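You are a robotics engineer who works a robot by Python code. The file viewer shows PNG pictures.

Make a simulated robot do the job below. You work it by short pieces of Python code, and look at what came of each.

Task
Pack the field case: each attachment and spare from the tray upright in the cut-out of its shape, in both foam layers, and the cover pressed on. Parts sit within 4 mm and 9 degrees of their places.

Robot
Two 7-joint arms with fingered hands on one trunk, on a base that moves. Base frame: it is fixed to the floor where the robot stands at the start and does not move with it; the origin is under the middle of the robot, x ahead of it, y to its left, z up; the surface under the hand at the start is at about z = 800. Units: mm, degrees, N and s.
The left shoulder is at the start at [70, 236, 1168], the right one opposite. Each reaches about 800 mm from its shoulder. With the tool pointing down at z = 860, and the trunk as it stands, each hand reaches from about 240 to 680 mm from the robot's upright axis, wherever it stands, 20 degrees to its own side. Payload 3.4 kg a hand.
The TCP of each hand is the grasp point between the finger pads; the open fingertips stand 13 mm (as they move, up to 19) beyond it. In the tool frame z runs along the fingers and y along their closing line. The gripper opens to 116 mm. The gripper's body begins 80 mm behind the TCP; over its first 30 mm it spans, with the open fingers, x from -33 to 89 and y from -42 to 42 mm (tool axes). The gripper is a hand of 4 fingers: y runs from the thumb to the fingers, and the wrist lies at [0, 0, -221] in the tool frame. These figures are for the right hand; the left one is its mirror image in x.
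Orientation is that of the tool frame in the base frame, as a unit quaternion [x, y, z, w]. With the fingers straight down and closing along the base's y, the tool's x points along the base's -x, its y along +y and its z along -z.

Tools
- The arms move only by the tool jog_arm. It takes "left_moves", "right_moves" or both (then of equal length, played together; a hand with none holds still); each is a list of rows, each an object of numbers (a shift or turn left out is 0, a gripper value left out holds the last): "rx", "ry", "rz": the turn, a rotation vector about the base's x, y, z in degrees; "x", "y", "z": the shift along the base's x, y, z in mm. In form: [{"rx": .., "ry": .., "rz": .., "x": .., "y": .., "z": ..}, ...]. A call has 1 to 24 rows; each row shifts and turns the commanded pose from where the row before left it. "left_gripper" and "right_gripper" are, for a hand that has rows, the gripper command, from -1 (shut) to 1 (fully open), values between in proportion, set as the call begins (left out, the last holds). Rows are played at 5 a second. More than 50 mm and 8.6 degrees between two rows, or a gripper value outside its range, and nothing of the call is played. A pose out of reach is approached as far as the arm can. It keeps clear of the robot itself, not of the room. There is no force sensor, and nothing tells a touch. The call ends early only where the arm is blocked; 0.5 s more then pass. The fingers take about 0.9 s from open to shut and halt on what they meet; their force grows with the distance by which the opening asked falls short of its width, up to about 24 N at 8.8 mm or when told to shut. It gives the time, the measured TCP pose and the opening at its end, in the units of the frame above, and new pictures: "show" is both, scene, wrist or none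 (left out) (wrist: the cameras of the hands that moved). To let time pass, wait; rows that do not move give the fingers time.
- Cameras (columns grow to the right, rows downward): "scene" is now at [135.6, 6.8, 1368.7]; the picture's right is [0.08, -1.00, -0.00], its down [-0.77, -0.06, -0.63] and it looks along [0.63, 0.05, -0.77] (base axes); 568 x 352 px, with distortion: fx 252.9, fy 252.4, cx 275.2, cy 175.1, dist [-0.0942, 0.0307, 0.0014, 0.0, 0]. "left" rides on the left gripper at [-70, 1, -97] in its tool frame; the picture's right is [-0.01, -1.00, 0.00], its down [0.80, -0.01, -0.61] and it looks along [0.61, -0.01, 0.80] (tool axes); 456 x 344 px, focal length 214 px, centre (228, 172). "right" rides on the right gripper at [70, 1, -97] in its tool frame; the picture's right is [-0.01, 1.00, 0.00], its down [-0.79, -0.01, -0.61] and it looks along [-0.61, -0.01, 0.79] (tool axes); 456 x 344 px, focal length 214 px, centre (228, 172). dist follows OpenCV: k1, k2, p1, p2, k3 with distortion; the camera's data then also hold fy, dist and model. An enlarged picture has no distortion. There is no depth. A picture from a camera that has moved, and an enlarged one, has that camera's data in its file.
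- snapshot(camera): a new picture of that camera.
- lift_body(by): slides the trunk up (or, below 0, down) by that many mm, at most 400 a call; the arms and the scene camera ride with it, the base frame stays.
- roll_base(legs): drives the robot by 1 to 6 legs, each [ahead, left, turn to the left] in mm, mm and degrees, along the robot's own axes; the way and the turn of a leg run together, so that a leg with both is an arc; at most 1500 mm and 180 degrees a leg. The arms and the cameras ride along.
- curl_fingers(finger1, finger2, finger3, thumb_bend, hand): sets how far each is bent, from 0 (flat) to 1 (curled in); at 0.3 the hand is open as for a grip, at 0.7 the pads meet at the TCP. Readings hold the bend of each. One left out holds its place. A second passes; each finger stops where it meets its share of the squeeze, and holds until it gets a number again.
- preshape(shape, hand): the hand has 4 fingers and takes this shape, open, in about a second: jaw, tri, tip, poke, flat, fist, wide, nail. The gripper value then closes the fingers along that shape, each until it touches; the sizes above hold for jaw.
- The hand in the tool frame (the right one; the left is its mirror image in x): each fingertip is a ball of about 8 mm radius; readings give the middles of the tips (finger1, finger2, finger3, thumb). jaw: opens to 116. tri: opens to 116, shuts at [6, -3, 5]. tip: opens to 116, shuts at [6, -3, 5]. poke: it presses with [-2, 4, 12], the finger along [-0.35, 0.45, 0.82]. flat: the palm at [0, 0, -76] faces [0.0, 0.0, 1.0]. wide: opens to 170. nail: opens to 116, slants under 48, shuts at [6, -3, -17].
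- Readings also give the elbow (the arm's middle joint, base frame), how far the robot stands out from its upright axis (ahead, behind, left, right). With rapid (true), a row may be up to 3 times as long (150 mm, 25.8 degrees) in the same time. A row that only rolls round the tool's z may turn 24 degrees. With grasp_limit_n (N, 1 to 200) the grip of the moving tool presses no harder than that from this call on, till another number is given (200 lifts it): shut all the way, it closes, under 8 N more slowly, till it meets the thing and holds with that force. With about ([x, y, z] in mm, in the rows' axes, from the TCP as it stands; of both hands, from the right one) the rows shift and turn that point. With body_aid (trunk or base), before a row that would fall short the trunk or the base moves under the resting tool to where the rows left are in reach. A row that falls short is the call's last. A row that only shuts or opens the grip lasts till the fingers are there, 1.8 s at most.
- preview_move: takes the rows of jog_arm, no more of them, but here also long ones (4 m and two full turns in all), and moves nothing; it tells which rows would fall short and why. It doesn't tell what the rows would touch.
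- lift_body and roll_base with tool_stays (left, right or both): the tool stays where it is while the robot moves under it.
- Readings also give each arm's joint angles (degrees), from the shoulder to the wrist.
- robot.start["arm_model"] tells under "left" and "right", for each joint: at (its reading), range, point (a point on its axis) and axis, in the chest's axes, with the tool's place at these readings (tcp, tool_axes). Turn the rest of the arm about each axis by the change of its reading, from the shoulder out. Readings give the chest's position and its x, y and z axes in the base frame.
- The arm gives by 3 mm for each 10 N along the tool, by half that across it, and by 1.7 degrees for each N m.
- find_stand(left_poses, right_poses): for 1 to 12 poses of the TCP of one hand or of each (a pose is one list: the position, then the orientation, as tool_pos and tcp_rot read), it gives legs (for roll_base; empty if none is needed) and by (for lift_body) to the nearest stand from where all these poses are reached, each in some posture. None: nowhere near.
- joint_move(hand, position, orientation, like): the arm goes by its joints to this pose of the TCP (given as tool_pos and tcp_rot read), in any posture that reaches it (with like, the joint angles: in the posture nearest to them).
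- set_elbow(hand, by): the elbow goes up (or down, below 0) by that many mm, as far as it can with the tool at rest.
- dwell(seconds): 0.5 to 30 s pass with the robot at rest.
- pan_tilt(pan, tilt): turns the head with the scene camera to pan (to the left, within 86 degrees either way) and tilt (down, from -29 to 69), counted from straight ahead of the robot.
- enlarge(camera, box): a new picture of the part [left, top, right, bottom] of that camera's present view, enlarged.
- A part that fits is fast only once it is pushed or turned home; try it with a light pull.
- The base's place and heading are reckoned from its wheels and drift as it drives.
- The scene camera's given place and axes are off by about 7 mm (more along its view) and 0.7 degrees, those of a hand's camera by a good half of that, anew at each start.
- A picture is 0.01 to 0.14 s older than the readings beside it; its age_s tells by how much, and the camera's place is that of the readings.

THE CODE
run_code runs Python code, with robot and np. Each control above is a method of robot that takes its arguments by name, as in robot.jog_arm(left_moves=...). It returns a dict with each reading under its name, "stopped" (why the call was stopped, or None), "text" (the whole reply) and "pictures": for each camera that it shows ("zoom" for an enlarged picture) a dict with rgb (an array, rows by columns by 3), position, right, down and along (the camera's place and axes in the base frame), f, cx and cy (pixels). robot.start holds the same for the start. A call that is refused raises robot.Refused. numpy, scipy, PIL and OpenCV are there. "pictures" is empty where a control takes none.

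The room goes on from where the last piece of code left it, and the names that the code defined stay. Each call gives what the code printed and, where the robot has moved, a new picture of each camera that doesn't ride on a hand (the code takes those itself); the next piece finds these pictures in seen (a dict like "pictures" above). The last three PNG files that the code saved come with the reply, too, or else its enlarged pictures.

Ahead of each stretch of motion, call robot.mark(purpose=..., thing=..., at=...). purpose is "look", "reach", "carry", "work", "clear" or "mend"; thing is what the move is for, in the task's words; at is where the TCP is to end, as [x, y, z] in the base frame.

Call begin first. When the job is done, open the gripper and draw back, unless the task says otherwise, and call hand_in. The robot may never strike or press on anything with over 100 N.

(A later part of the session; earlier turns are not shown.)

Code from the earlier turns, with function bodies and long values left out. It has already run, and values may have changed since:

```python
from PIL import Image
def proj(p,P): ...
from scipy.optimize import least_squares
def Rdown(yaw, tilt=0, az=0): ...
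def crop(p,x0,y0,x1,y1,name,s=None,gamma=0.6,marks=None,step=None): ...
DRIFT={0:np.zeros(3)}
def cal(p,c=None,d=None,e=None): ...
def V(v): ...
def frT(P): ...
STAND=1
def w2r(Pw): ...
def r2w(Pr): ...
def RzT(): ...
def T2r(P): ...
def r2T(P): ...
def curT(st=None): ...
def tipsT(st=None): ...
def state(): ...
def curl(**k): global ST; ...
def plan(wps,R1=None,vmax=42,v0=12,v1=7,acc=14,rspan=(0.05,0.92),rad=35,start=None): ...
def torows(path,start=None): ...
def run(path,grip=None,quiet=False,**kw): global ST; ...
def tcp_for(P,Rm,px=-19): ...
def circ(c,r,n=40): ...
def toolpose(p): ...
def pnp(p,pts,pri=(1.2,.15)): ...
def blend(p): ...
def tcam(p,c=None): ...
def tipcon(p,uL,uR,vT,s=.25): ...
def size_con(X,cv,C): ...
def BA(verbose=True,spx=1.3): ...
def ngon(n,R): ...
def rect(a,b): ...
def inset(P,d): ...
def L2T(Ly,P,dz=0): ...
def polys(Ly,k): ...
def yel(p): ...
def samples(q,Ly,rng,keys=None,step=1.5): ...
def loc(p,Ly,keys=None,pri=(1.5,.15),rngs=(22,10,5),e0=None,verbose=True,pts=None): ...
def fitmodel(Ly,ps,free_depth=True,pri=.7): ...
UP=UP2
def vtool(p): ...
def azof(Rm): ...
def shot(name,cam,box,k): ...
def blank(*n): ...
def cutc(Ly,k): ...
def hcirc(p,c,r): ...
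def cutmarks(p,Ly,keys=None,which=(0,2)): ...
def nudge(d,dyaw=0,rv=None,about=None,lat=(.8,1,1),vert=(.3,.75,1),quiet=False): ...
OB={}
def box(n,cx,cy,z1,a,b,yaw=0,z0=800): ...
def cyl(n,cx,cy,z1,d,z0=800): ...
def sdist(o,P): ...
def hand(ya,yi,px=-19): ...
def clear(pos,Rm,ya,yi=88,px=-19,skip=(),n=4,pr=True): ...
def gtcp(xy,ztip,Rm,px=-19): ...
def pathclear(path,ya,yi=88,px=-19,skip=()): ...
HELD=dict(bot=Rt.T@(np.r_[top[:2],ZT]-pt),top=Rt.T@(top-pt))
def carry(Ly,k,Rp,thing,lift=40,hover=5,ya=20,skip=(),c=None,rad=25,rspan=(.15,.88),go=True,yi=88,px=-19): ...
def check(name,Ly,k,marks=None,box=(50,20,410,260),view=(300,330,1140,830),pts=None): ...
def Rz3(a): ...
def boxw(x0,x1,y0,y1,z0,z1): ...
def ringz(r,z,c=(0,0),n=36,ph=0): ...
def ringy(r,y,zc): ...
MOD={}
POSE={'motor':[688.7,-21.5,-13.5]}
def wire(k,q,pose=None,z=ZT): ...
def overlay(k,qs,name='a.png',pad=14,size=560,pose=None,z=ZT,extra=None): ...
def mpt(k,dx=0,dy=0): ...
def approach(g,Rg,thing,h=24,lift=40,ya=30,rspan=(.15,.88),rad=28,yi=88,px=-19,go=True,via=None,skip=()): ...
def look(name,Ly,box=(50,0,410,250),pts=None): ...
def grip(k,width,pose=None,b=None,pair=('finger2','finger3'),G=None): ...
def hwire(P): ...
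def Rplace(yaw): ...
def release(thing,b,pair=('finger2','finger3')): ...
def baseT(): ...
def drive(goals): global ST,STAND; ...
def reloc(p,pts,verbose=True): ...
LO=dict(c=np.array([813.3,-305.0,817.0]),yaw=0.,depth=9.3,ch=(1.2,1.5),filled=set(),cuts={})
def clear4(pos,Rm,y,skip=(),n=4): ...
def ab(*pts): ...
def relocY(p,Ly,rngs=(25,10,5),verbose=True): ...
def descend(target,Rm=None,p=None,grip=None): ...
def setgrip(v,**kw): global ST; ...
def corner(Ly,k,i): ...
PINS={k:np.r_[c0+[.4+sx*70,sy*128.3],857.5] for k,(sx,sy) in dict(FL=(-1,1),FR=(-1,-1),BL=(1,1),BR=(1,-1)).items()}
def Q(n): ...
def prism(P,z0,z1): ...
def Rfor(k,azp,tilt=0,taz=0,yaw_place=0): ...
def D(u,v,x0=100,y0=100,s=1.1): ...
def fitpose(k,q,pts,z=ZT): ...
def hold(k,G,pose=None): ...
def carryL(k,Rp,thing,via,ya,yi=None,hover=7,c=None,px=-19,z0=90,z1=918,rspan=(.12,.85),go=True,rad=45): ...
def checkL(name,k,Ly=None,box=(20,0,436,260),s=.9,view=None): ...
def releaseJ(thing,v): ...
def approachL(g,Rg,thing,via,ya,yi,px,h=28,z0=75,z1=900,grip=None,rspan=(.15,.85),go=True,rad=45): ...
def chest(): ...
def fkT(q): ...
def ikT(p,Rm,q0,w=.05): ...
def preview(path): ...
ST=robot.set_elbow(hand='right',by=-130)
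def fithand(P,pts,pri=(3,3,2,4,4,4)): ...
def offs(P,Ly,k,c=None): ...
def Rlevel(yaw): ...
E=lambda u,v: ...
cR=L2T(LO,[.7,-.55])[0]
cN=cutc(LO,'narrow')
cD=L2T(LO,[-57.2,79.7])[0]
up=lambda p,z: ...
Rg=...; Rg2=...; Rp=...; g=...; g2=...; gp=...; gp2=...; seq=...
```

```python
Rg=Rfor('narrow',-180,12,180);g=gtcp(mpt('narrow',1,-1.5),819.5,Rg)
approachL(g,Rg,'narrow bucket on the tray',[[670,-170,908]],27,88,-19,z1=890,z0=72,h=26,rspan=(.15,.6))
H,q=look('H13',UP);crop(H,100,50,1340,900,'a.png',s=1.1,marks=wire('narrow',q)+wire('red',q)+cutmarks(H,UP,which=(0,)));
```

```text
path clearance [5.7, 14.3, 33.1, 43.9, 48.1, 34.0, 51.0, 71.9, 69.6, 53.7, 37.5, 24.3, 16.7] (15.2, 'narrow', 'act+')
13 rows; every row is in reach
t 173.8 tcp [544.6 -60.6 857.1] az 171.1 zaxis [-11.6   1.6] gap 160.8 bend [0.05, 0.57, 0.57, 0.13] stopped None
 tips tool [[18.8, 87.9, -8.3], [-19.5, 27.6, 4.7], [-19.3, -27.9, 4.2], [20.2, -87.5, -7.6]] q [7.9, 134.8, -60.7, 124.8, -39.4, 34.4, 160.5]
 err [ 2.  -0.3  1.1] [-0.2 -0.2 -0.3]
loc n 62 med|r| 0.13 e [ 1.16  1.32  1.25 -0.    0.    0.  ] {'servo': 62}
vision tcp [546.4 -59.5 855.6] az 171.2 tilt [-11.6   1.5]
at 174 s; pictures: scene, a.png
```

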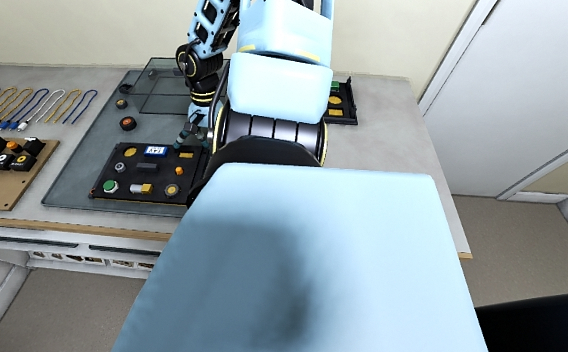

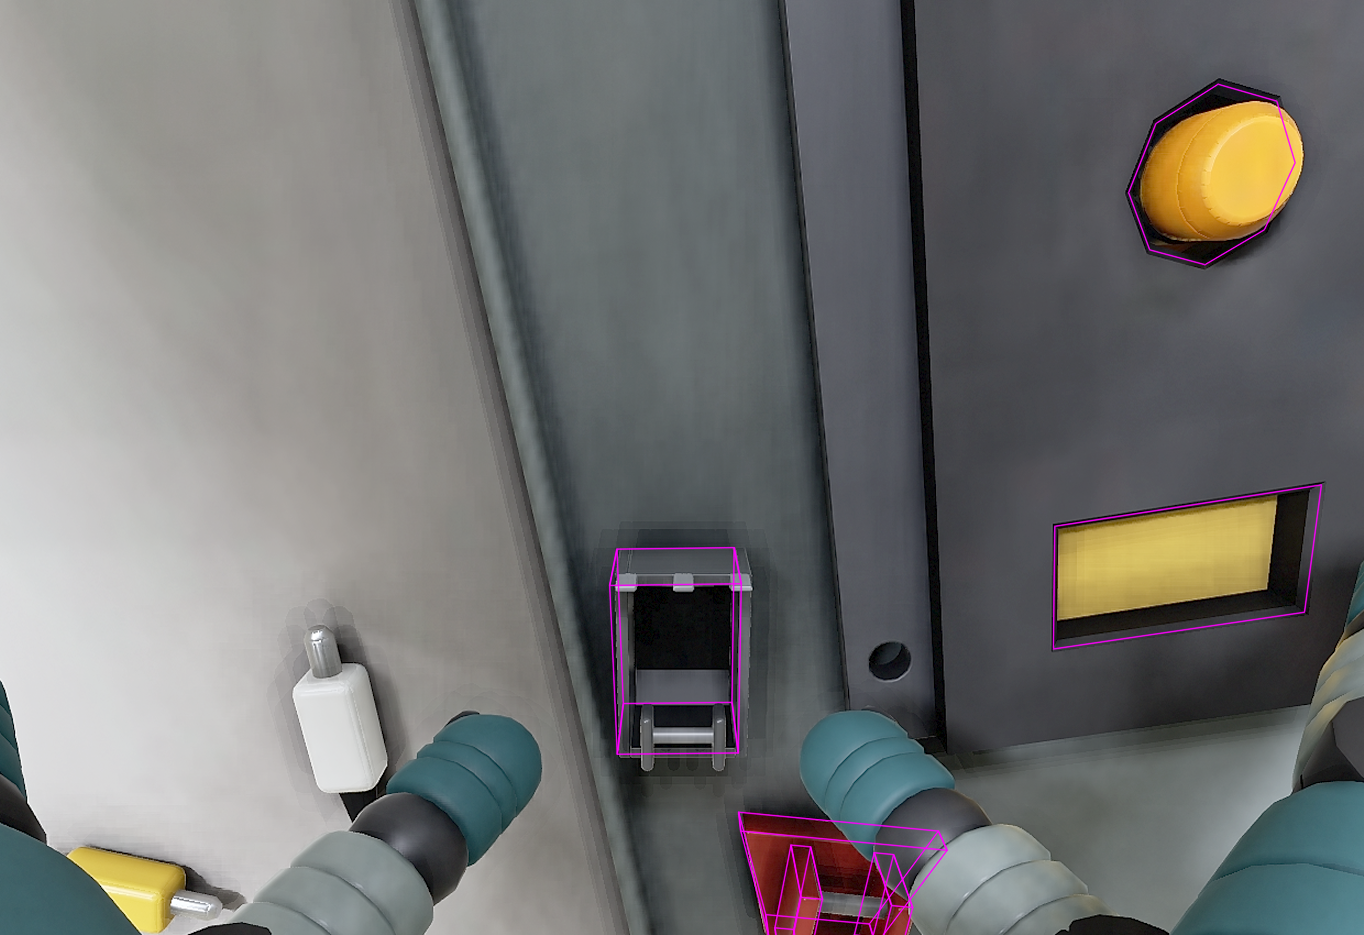

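```python
import inspect
print(POSE);print(OB.keys());print(LO.keys(),UP.keys());print(PINS);print(DRIFT,STAND)
state()
```

```text
{'motor': [np.float64(687.9000928581947), np.float64(-21.928113016288595), -14], 'hex': [685.0, 36.7, 30], 'battery': [685.8, 147.2, 10.5], 'sw': [np.float64(537.7586654344111), np.float64(298.0392887150933), 0], 'wheel': [886.1, 291.5, 0], 'wide': [np.float64(624.8185679314669), np.float64(312.7488606157355), np.float64(-49.043824577137556)], 'hammer': [np.float64(444.3450398016943), np.float64(309.601769392648), np.float64(-37.40396735545857)], 'ripper': [np.float64(626.4794901153465), np.float64(146.76900935675064), 16], 'compactor': [632.6, 64.0, 5.6], 'red': [618.7, -38.2, -15.5], 'narrow': [558.8, -61.2, -8.5]}
dict_keys(['tray', 'upper', 'strips', 'handle', 'cover', 'covhandle', 'red', 'redplate', 'narrow', 'wheelA', 'sw1', 'medium', 'servo', 'roller', 'wall', 'beacon', 'motor', 'hex', 'battery', 'sw_near', 'rimL', 'rimB', 'case', 'postFL', 'pinFL', 'postFR', 'pinFR', 'postBL', 'pinBL', 'postBR', 'pinBR', 'wheel_far', 'wide', 'compactor', 'hammer', 'ripper', 'rimR'])
dict_keys(['c', 'yaw', 'depth', 'ch', 'filled', 'cuts']) dict_keys(['c', 'yaw', 'depth', 'ch', 'cuts', 'filled'])
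{'FL': array([ 741.4, -176.1,  857.5]), 'FR': array([ 741.4, -432.7,  857.5]), 'BL': array([ 881.4, -176.1,  857.5]), 'BR': array([ 881.4, -432.7,  857.5])}
{0: array([0., 0., 0.]), 1: array([ 0.8, -4.1,  0.3]), 2: array([ 7.4, -5.3,  2.8]), 3: array([ 6.8, -5.2,  2.8]), 4: array([ 5.4, -2.3,  2.9]), 5: array([ 5.2, -3.8,  3. ])} 5
t 173.8 tcp [544.6 -60.6 857.1] az 171.1 zaxis [-11.6   1.6] gap 160.8 bend [0.05, 0.57, 0.57, 0.13] stopped None
 tips tool [[18.8, 87.9, -8.3], [-19.5, 27.6, 4.7], [-19.3, -27.9, 4.2], [20.2, -87.5, -7.6]] q [7.9, 134.8, -60.7, 124.8, -39.4, 34.4, 160.5]
at 174 s; pictures: none, as the robot has not moved
```

```python
POSE['narrow']=list(mpt('narrow',-.3,1.1))+[-8.5]
overlay('narrow',[q],size=700)
```

```text
crop origin 588.0 508.0 scale 2.672
at 174 s; pictures: a.png
```

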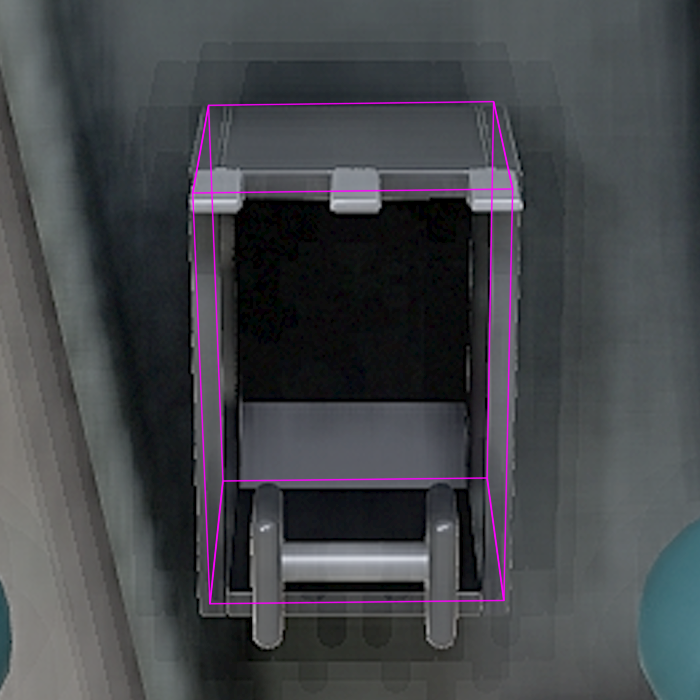

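```python
g=gtcp(mpt('narrow',1,-2.0),819.3,Rg);print(g);clear(g,Rg,27.7,88,-19,n=6)
descend(g,Rg,H)
G,qg=look('G13',UP)
crop(G,300,250,1140,830,'a.png',s=1.3,marks=wire('narrow',qg))
```

```text
[542.4 -59.7 829.8]
[(1.0, 'strips', 'act+'), (6.0, 'rimR', 'act-'), (7.9, 'narrow', 'act+'), (8.5, 'tray', 'act+'), (10.4, 'upper', 'act+'), (25.0, 'beacon', 'idle+')]
shift [ -4.1  -0.1 -25.8] turn [0.  0.  0.2]
t 175.1 tcp [539.4 -60.2 830.4] az 171.1 zaxis [-11.7   1.7] gap 160.8 bend [0.05, 0.57, 0.57, 0.13] stopped None
 tips tool [[18.8, 87.9, -8.3], [-19.5, 27.6, 4.7], [-19.3, -27.9, 4.2], [20.2, -87.5, -7.6]] q [2.2, 131.6, -59.2, 124.2, -39.7, 29.2, 160.9]
 err [-1.1  0.5 -0.9] [ 0.1  0.1 -0.2]
loc n 38 med|r| 0.25 e [1.21 0.82 0.25 0.   0.   0.  ] {'servo': 38}
vision tcp [540.3 -59.5 830.3] az 171.2 tilt [-11.7   1.7]
at 175 s; pictures: scene, a.png
```

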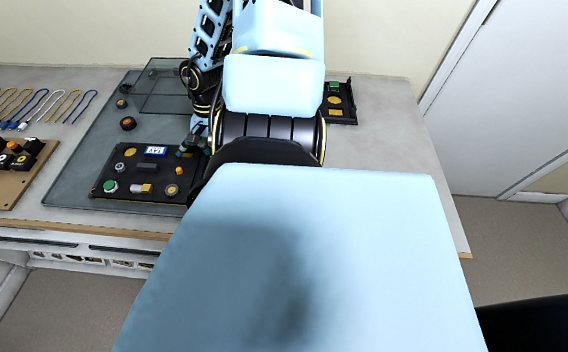

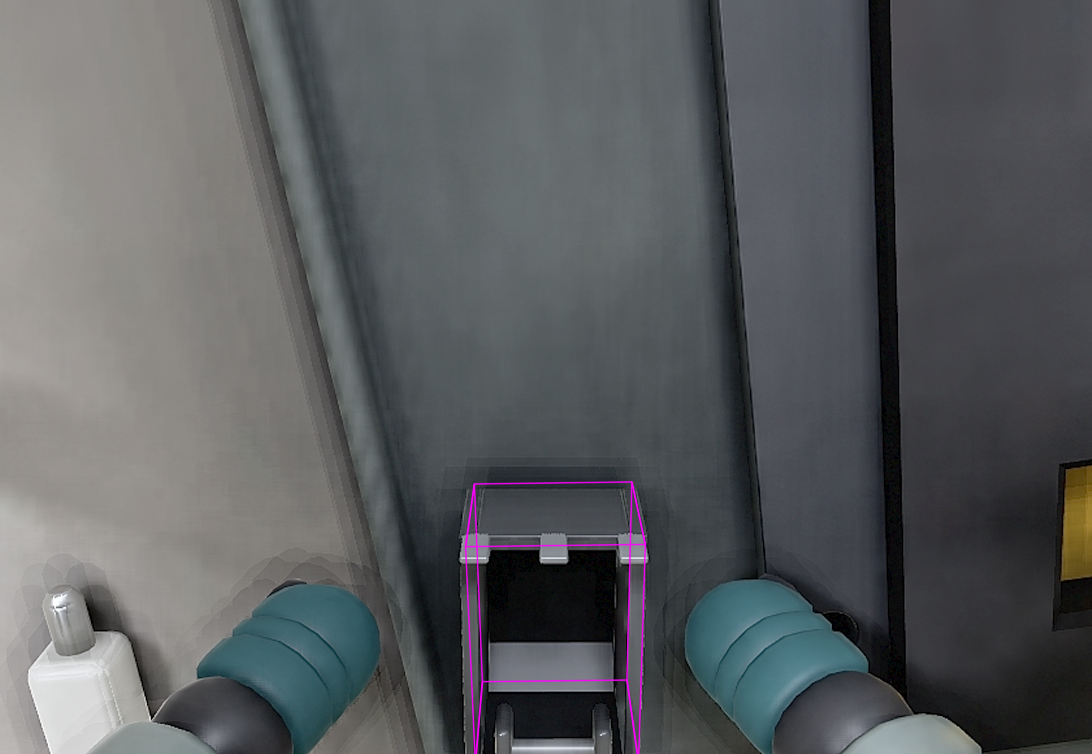

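```python
grip('narrow',21.2,G=G)
del OB['narrow']
G2,qg=look('G13b',UP,box=(50,60,410,310))
crop(G2,400,350,1040,950,'a.png',s=1.3,marks=wire('narrow',qg))
```

```text
t 175.9 tcp [538.3 -59.3 831.3] az 171.1 zaxis [-11.6   1.7] gap 160.8 bend [0.05, 0.64, 0.64, 0.13] stopped None
 tips tool [[18.8, 87.9, -8.3], [-19.4, 16.5, 4.5], [-19.4, -17.3, 5.0], [20.2, -87.5, -7.6]] q [2.2, 131.7, -59.1, 124.3, -39.6, 29.2, 160.8]
pinch gap 17.8 for width 21.2
held [-23.2   2.3  21.7]
loc n 40 med|r| 0.22 e [1.34 1.18 1.02 0.   0.   0.  ] {'servo': 40}
vision tcp [540.5 -59.1 830.4] az 171.2 tilt [-11.6   1.7]
at 176 s; pictures: scene, a.png
```

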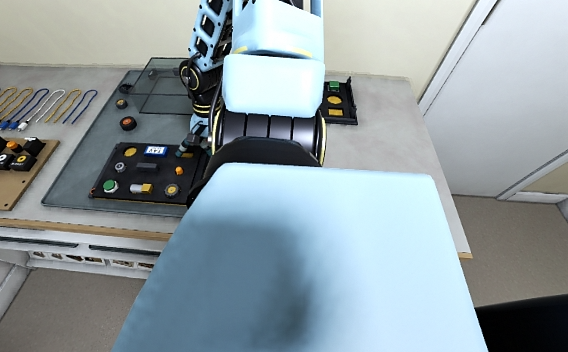

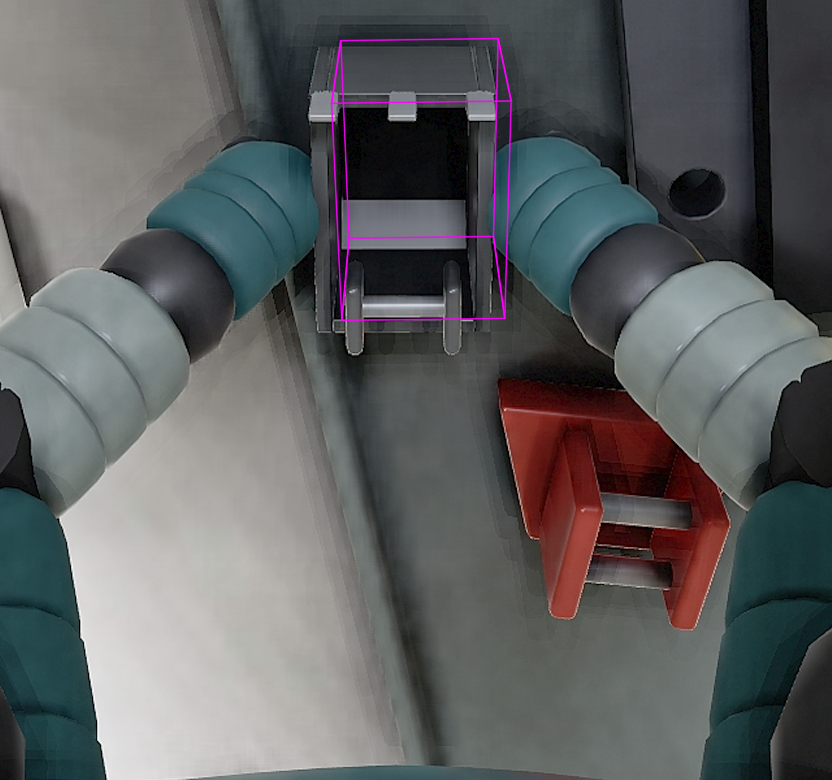

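```python
HELD['bot']=np.array([-23.9,-0.4,21.6])
crop(G2,400,350,1040,950,'a.png',s=1.3,marks=hwire(G2)+wire('red',qg))
print(cutc(LO,'narrow'),LO['cuts']['narrow'],MOD['narrow'][0])
carryL('narrow',Rplace(0),'narrow bucket',[[680,-160,905]],17,88,z1=905,hover=6,go=False)
```

```text
[ 811.4 -224.6  821. ] [[ 18.5  92.9]
 [ 18.5  66.7]
 [-17.8  66.7]
 [-17.8  92.9]] [[-15.5 -10.6   0. ]
 [ 15.5 -10.6   0. ]
 [ 15.5  10.6   0. ]
 [-15.5  10.6   0. ]]
path clearance [5.9, 18.6, 43.1, 66.1, 75.1, 81.3, 67.8, 40.0, 27.3, 39.6, 45.0, 25.0, 15.1] (13.3, 'case', 'act+')
part clearance [8, 23, 53, 77, 82, 89, 57, 22, 34, 50, 26, 10, 6]
13 rows; every row is in reach
at 176 s; pictures: scene, a.png
```

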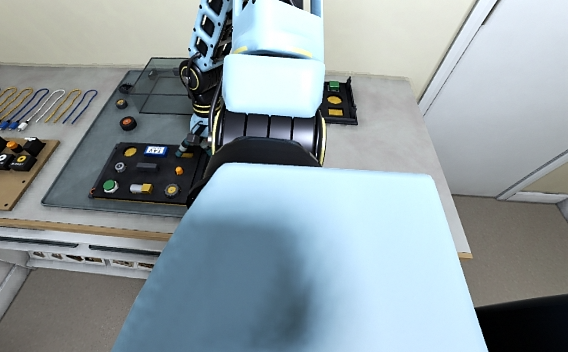

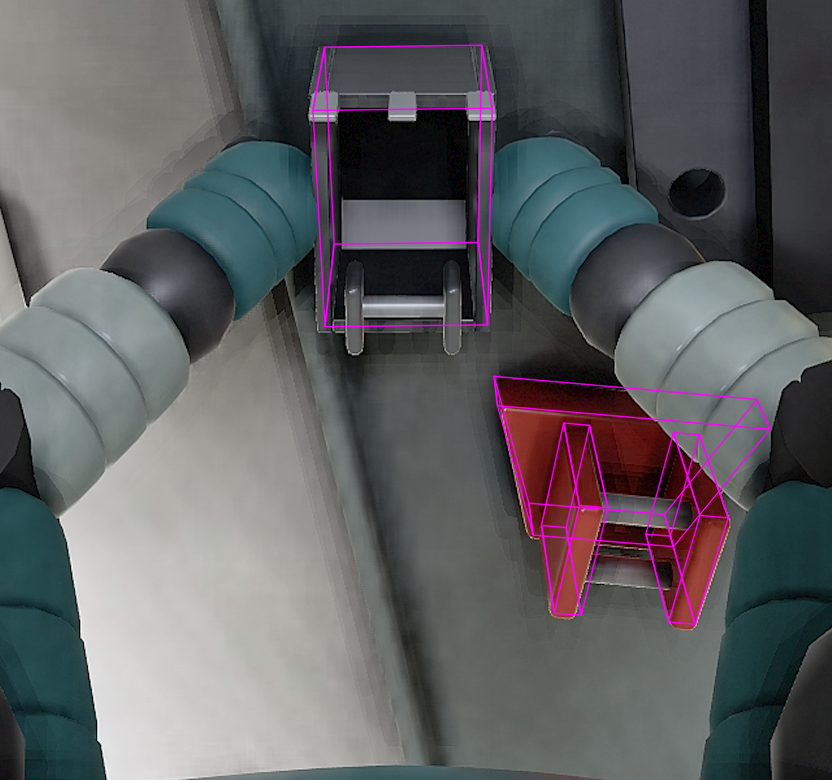

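```python
carryL('narrow',Rplace(0),'narrow bucket',[[680,-160,905]],17,88,z1=905,hover=6)
P=checkL('C13','narrow');offs(P,LO,'narrow')
```

```text
path clearance [5.9, 18.6, 43.1, 66.1, 75.1, 81.3, 67.8, 40.0, 27.3, 39.6, 45.0, 25.0, 15.1] (13.3, 'case', 'act+')
part clearance [8, 23, 53, 77, 82, 89, 57, 22, 34, 50, 26, 10, 6]
13 rows; every row is in reach
t 179.0 tcp [ 792.2 -224.6  850.1] az 180.0 zaxis [-12.2  -0.4] gap 160.9 bend [0.05, 0.64, 0.64, 0.14] stopped None
 tips tool [[18.8, 87.9, -8.3], [-19.4, 16.5, 4.5], [-19.4, -17.3, 5.0], [20.2, -87.5, -7.6]] q [34.4, 115.4, -99.5, 62.2, -28.5, 67.4, 103.5]
 err [-0.3 -0.6 -3. ] [-0.2  0.4  0.3]
loc n 55 med|r| 0.19 e [ 1.32  1.79 -7.7  -0.    0.01 -0.01] {'narrow': 4, 'red': 51}
vision tcp [ 791.  -223.6  858.4] az -179.9 tilt [-12.3  -0.3] | bottom - cut [-1.7  0.5 11.2] yaw 0.4
bottom - cut [-1.7  0.5 11.2] yaw 0.4 part tilt [0.5 0.2] tips above foam [41.1 20.8 20.5 41.7]
at 179 s; pictures: scene, a.png
```

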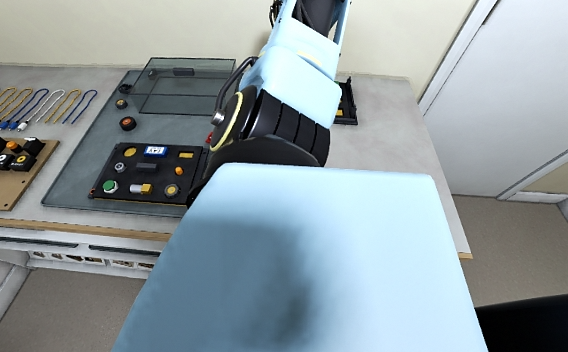

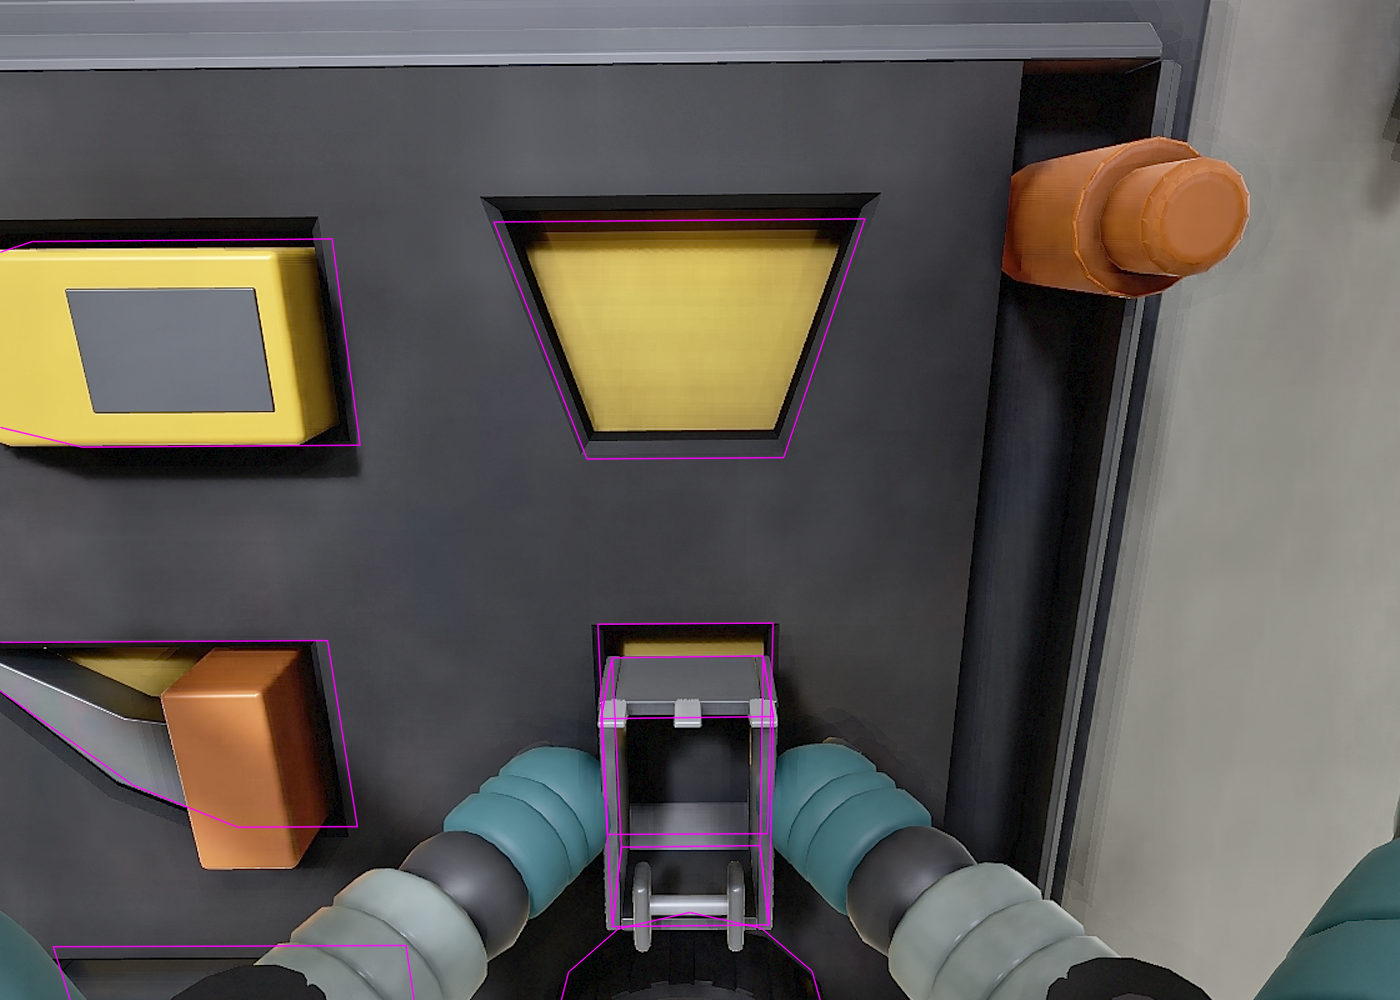

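```python
print({k:np.round(v,1).tolist() for k,v in LO['cuts'].items() if k in('red','narrow','hammer','ripper','compactor')},LO['depth'],LO['ch'],LO['filled'])
P['e']=np.zeros(6)
crop(P,280,100,1400,900,'a.png',s=1.25,marks=cutmarks(P,LO,which=(0,2))+hwire(P));print(vtool(P)[0])
```

```text
{'compactor': [[79.3, -59.2], [79.3, -100.7], [37.3, -100.7], [37.3, -59.2]], 'narrow': [[18.5, 92.9], [18.5, 66.7], [-17.8, 66.7], [-17.8, 92.9]], 'ripper': [[-15.4, 25.8], [16.9, 25.8], [16.9, 6.1], [9.1, -9.3], [-9.5, -28.2], [-15.4, -26.2]], 'red': [[-72.1, 103.3], [-42.1, 93.8], [-42.1, 66.2], [-72.1, 55.7]], 'hammer': [[-70.3, 34.7], [-44.2, 34.7], [-44.2, -4.2], [-52.4, -36.1], [-61.6, -36.1], [-70.3, -4.2]]} 9.505966700214627 (1.2, 1.5) {'ripper', 'wide', 'hammer', 'compactor', 'wheel_far'}
[ 792.6 -225.   850.7]
at 179 s; pictures: a.png
```

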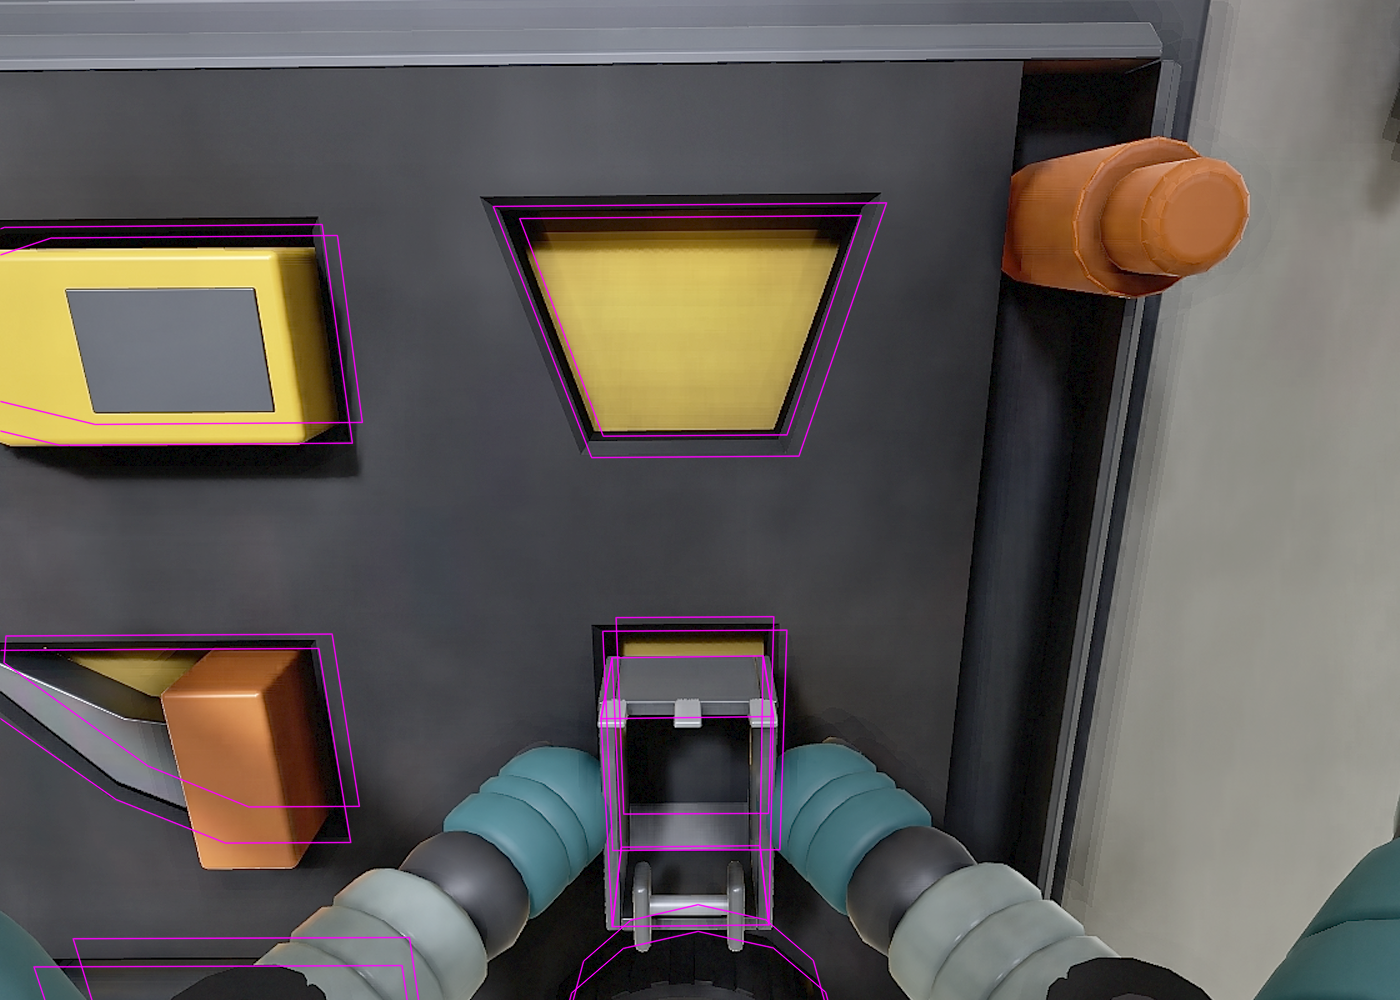

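```python
def locP(P,pts,pri=(3,.15)):
    X=frT(np.array([a for a,_ in pts],float));uv=np.array([b for _,b in pts],float)
    f=lambda e:np.r_[(proj(cal(P,e=e),X)-uv).ravel()/2,e[:3]/pri[0],e[3:]/pri[1]]
    s=least_squares(f,np.zeros(6),loss='soft_l1');P['e']=s.x
    print('e',np.round(s.x,2),'res',np.round(s.fun[:-6]*2,1));pt,Rt=vtool(P);print('vision tcp',pt,'az %.1f'%azof(Rt))
dd=lambda u,v:D(u,v,280,100,1.25)
LP=lambda x,y:L2T(LO,[x,y])[0]
locP(P,[(LP(-72.1,103.3),dd(880,193)),(LP(-72.1,55.7),dd(482,197)),(LP(-42.1,93.8),dd(788,454)),(LP(-42.1,66.2),dd(581,455)),(LP(-17.8,92.9),dd(779,623)),(LP(-17.8,66.7),dd(593,625)),(LP(-70.3,34.7),dd(318,217)),(LP(-15.4,25.8),dd(316,640))])
b=offs(P,LO,'narrow')
crop(P,280,100,1400,900,'a.png',s=1.25,marks=cutmarks(P,LO,which=(0,))+hwire(P));
```

```text
e [ 1.1  0.8 -0.1 -0.  -0.  -0. ] res [-1.9  2.1  1.7  1.6  2.2 -3.8  1.6 -3.5 -0.1  0.2  1.5 -0.6 -3.6 -0.  -3.6  1.3]
vision tcp [ 793.4 -223.9  851.2] az -179.9
bottom - cut [0.7 0.1 4. ] yaw 0.4 part tilt [0.4 0.2] tips above foam [33.8 13.6 13.3 34.5]
at 179 s; pictures: a.png
```

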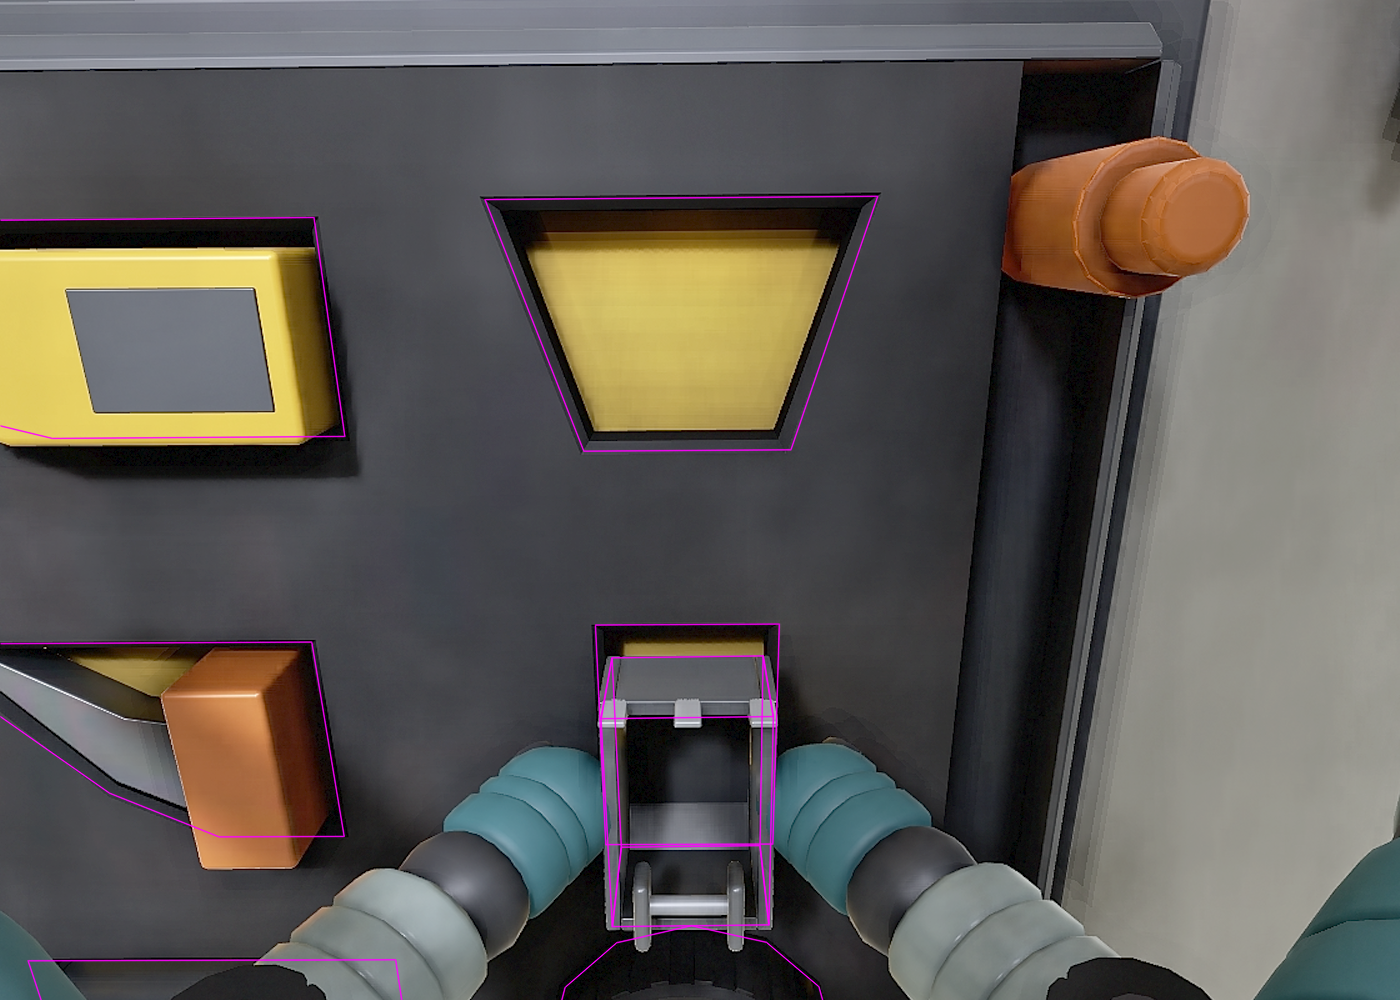

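```python
nudge([-.6,-.1,-10.8],-.3)
P2=shot('C13b','right',[20,0,436,260],4);P2['e']=P['e'].copy();offs(P2,LO,'narrow')
crop(P2,280,100,1400,900,'a.png',s=1.25,marks=cutmarks(P2,LO,which=(0,))+hwire(P2));
```

```text
t 179.9 tcp [ 793.3 -225.5  841.6] az 180.0 zaxis [-12.2  -0.4] gap 160.9 bend [0.05, 0.64, 0.64, 0.14] stopped None
 tips tool [[18.8, 87.9, -8.3], [-19.4, 16.5, 4.5], [-19.4, -17.3, 5.0], [20.2, -87.5, -7.6]] q [34.7, 114.0, -100.8, 61.5, -27.8, 66.3, 103.1]
 err [ 1.7 -0.8  2.3] [-0.   0.   0.3]
bottom - cut [ 1.  -0.3 -5.5] yaw 0.4 part tilt [0.4 0.3] tips above foam [24.3  4.1  3.8 25.1]
at 180 s; pictures: scene, a.png
```

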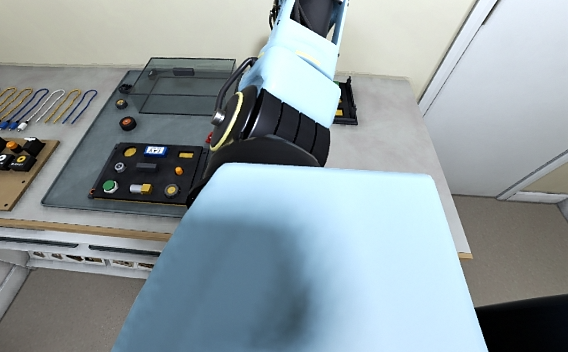

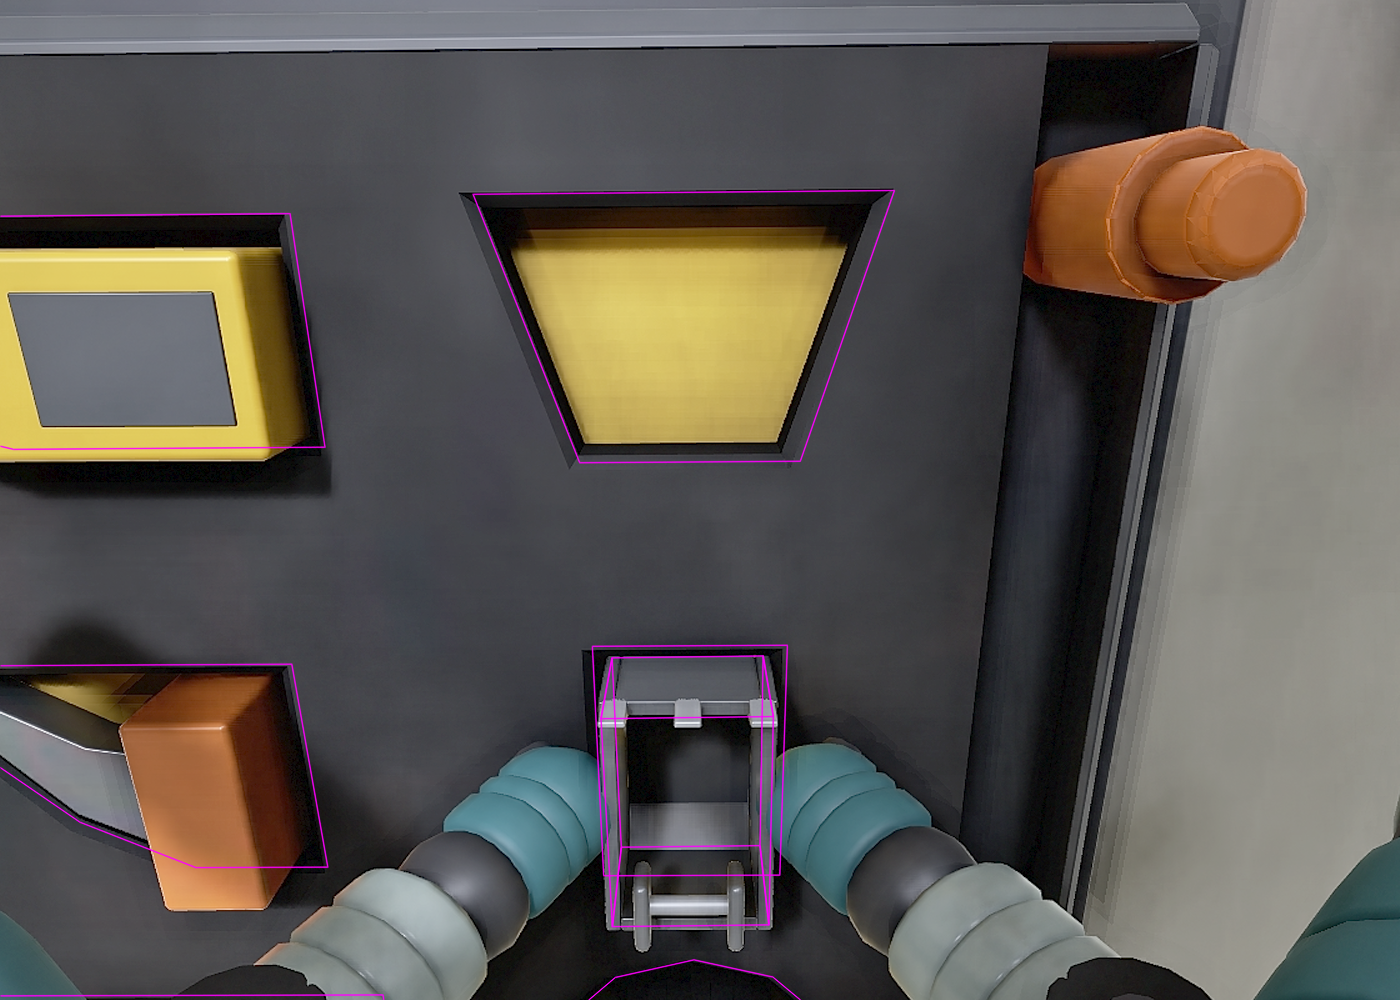

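```python
release('narrow bucket',.575)
LO['filled'].add('narrow');cN=cutc(LO,'narrow');box('narrow',cN[0],cN[1],838,33,22)
Rg=Rfor('red',-180,12,180);g=gtcp(mpt('red',1,0),822.5,Rg);print(g);clear(g,Rg,27,88,-19,n=6)
approachL(g,Rg,'red coupler',[[690,-150,915]],27,88,-19,h=26,z0=70,z1=905,go=False)
```

```text
t 180.8 tcp [ 793.1 -225.6  841.7] az 180.0 zaxis [-12.2  -0.4] gap 160.9 bend [0.05, 0.57, 0.57, 0.14] stopped None
 tips tool [[18.8, 87.9, -8.3], [-19.3, 26.7, 4.8], [-19.6, -26.8, 5.3], [20.2, -87.5, -7.6]] q [34.7, 114.0, -100.8, 61.5, -27.8, 66.2, 103.1]
[603.1 -33.9 833. ]
[(4.5, 'redplate', 'act+'), (7.3, 'red', 'act+'), (8.4, 'rimR', 'act-'), (11.7, 'tray', 'act+'), (27.6, 'upper', 'idle+'), (33.2, 'strips', 'idle+')]
path clearance [6.6, 10.5, 30.5, 49.2, 40.7, 40.4, 46.6, 44.1, 61.7, 44.6, 28.4, 20.3] (18.8, 'red', 'act+')
12 rows; every row is in reach
at 181 s; pictures: scene, b.png
```

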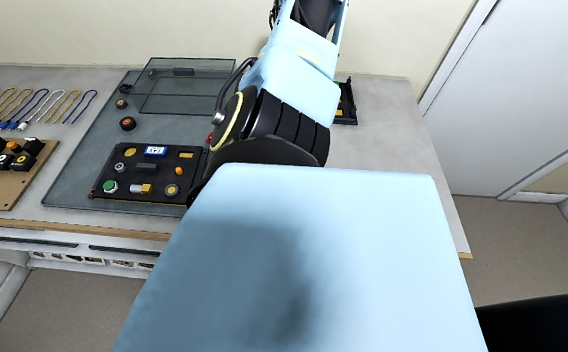

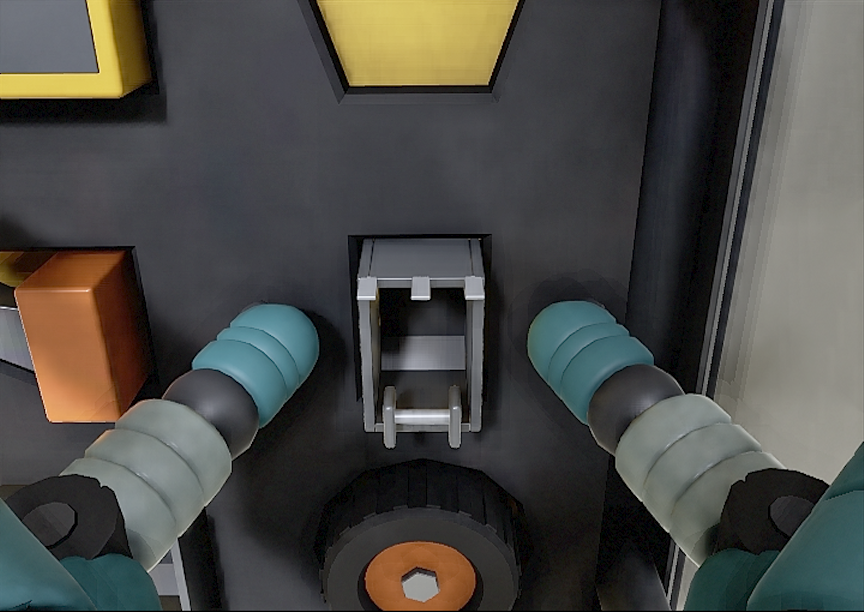

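```python
approachL(g,Rg,'red coupler',[[690,-150,915]],27,88,-19,h=26,z0=70,z1=905)
H,q=look('H14',UP,box=(20,0,436,260))
overlay('red',[q],size=700)
crop(H,0,0,H['rgb'].shape[1],H['rgb'].shape[0],'b.png',s=.8,marks=cutmarks(H,UP,which=(0,))+wire('red',q));
```

```text
path clearance [6.6, 10.5, 30.5, 49.2, 40.7, 40.4, 46.6, 44.1, 61.7, 44.6, 28.4, 20.3] (18.8, 'red', 'act+')
12 rows; every row is in reach
t 183.6 tcp [601.2 -33.2 858.5] az 164.4 zaxis [-11.1   3.2] gap 160.9 bend [0.05, 0.57, 0.57, 0.14] stopped None
 tips tool [[18.8, 87.9, -8.3], [-19.3, 26.7, 4.8], [-19.6, -26.8, 5.3], [20.2, -87.5, -7.6]] q [7.1, 128.9, -59.0, 110.5, -35.7, 41.3, 160.7]
 err [-1.9  0.6 -0.5] [-0.1 -0.4 -0.2]
loc n 39 med|r| 0.05 e [ 2.53  0.66  1.77 -0.01  0.    0.  ] {'servo': 39}
vision tcp [604.  -31.7 856.6] az 164.3 tilt [-11.2   3.1]
crop origin 672.0 506.0 scale 2.365
at 184 s; pictures: scene, a.png, b.png
```

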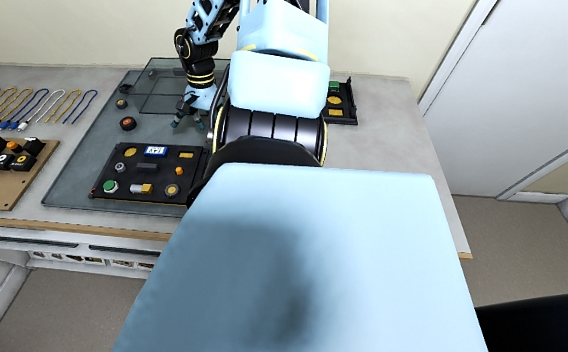

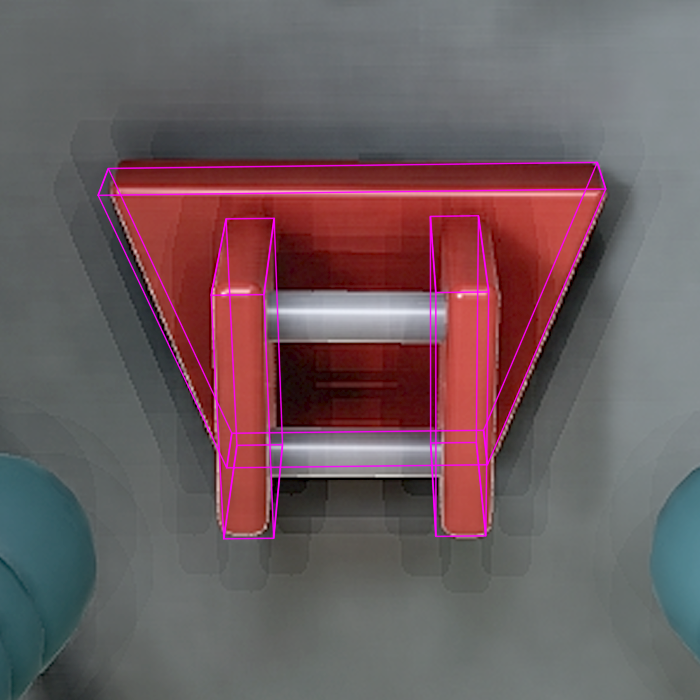

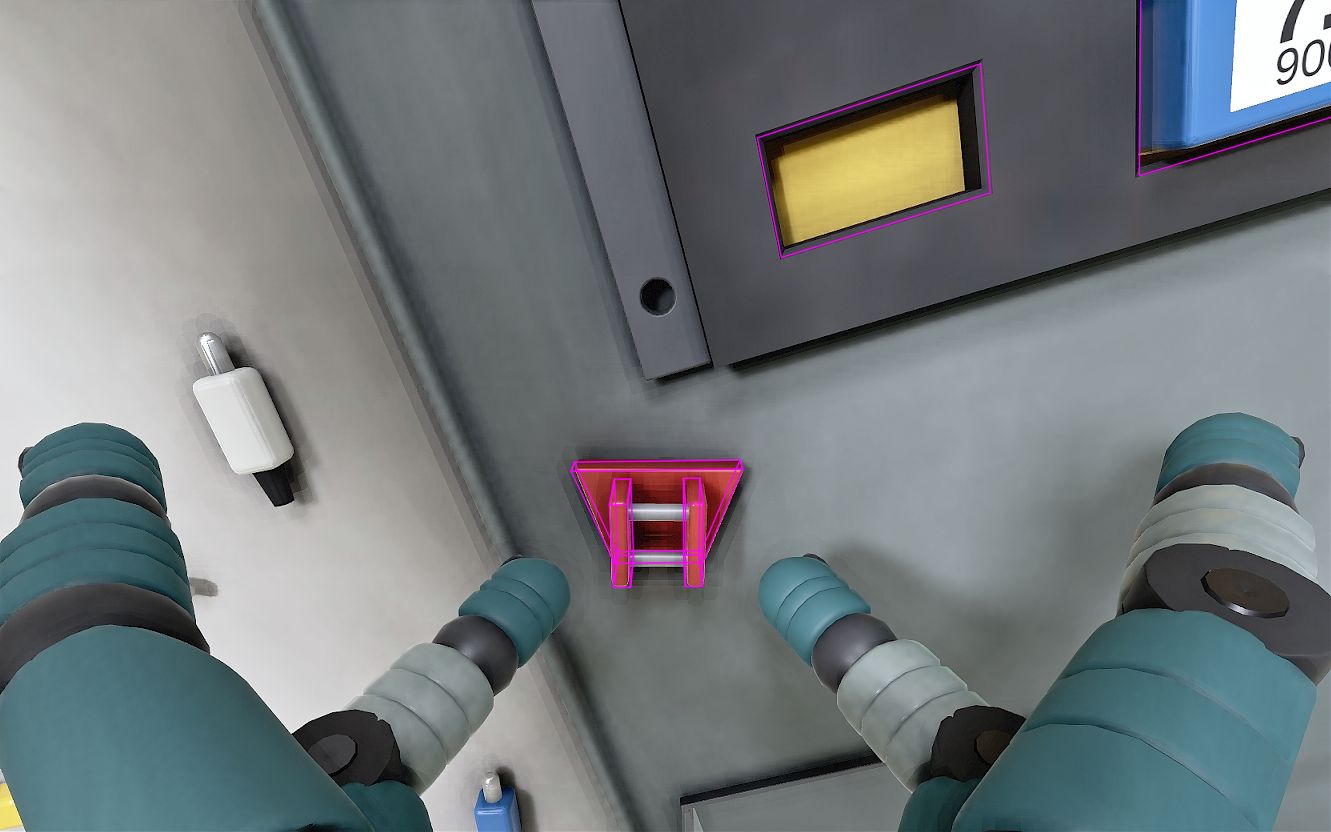

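```python
POSE['red']=list(mpt('red',-.2,.4))+[-16.0]
Rg=Rfor('red',-180,12,180);g=gtcp(mpt('red',1,0),822.5,Rg)
descend(g,Rg,H)
G,qg=look('G14',UP,box=(20,0,436,260))
crop(G,500,400,1200,900,'a.png',s=1.4,marks=wire('red',qg));
pt,Rt=vtool(G);print('tips',(pt+np.array(ST['right_fingertips'])@Rt.T)[1:3],'want',mpt('red',1,0))
```

```text
shift [ -1.   -1.6 -23.6] turn [ 0.   0.  -0.3]
t 184.8 tcp [600.6 -34.5 835.3] az 163.8 zaxis [-11.2   3.2] gap 160.9 bend [0.05, 0.57, 0.57, 0.14] stopped None
 tips tool [[18.8, 87.9, -8.3], [-19.3, 26.7, 4.8], [-19.6, -26.8, 5.3], [20.2, -87.5, -7.6]] q [2.2, 126.8, -58.3, 109.6, -33.3, 37.3, 158.7]
 err [0.3 0.3 0.4] [-0.1  0.1 -0.2]
loc n 39 med|r| 0.04 e [ 0.88  0.71  1.88 -0.01  0.    0.  ] {'servo': 39}
vision tcp [603.5 -33.9 833.5] az 163.8 tilt [-11.2   3.3]
tips [[628.1 -13.3 824.9]
 [613.4 -64.7 824.3]] want [619.6 -38. ]
at 185 s; pictures: scene, a.png
```

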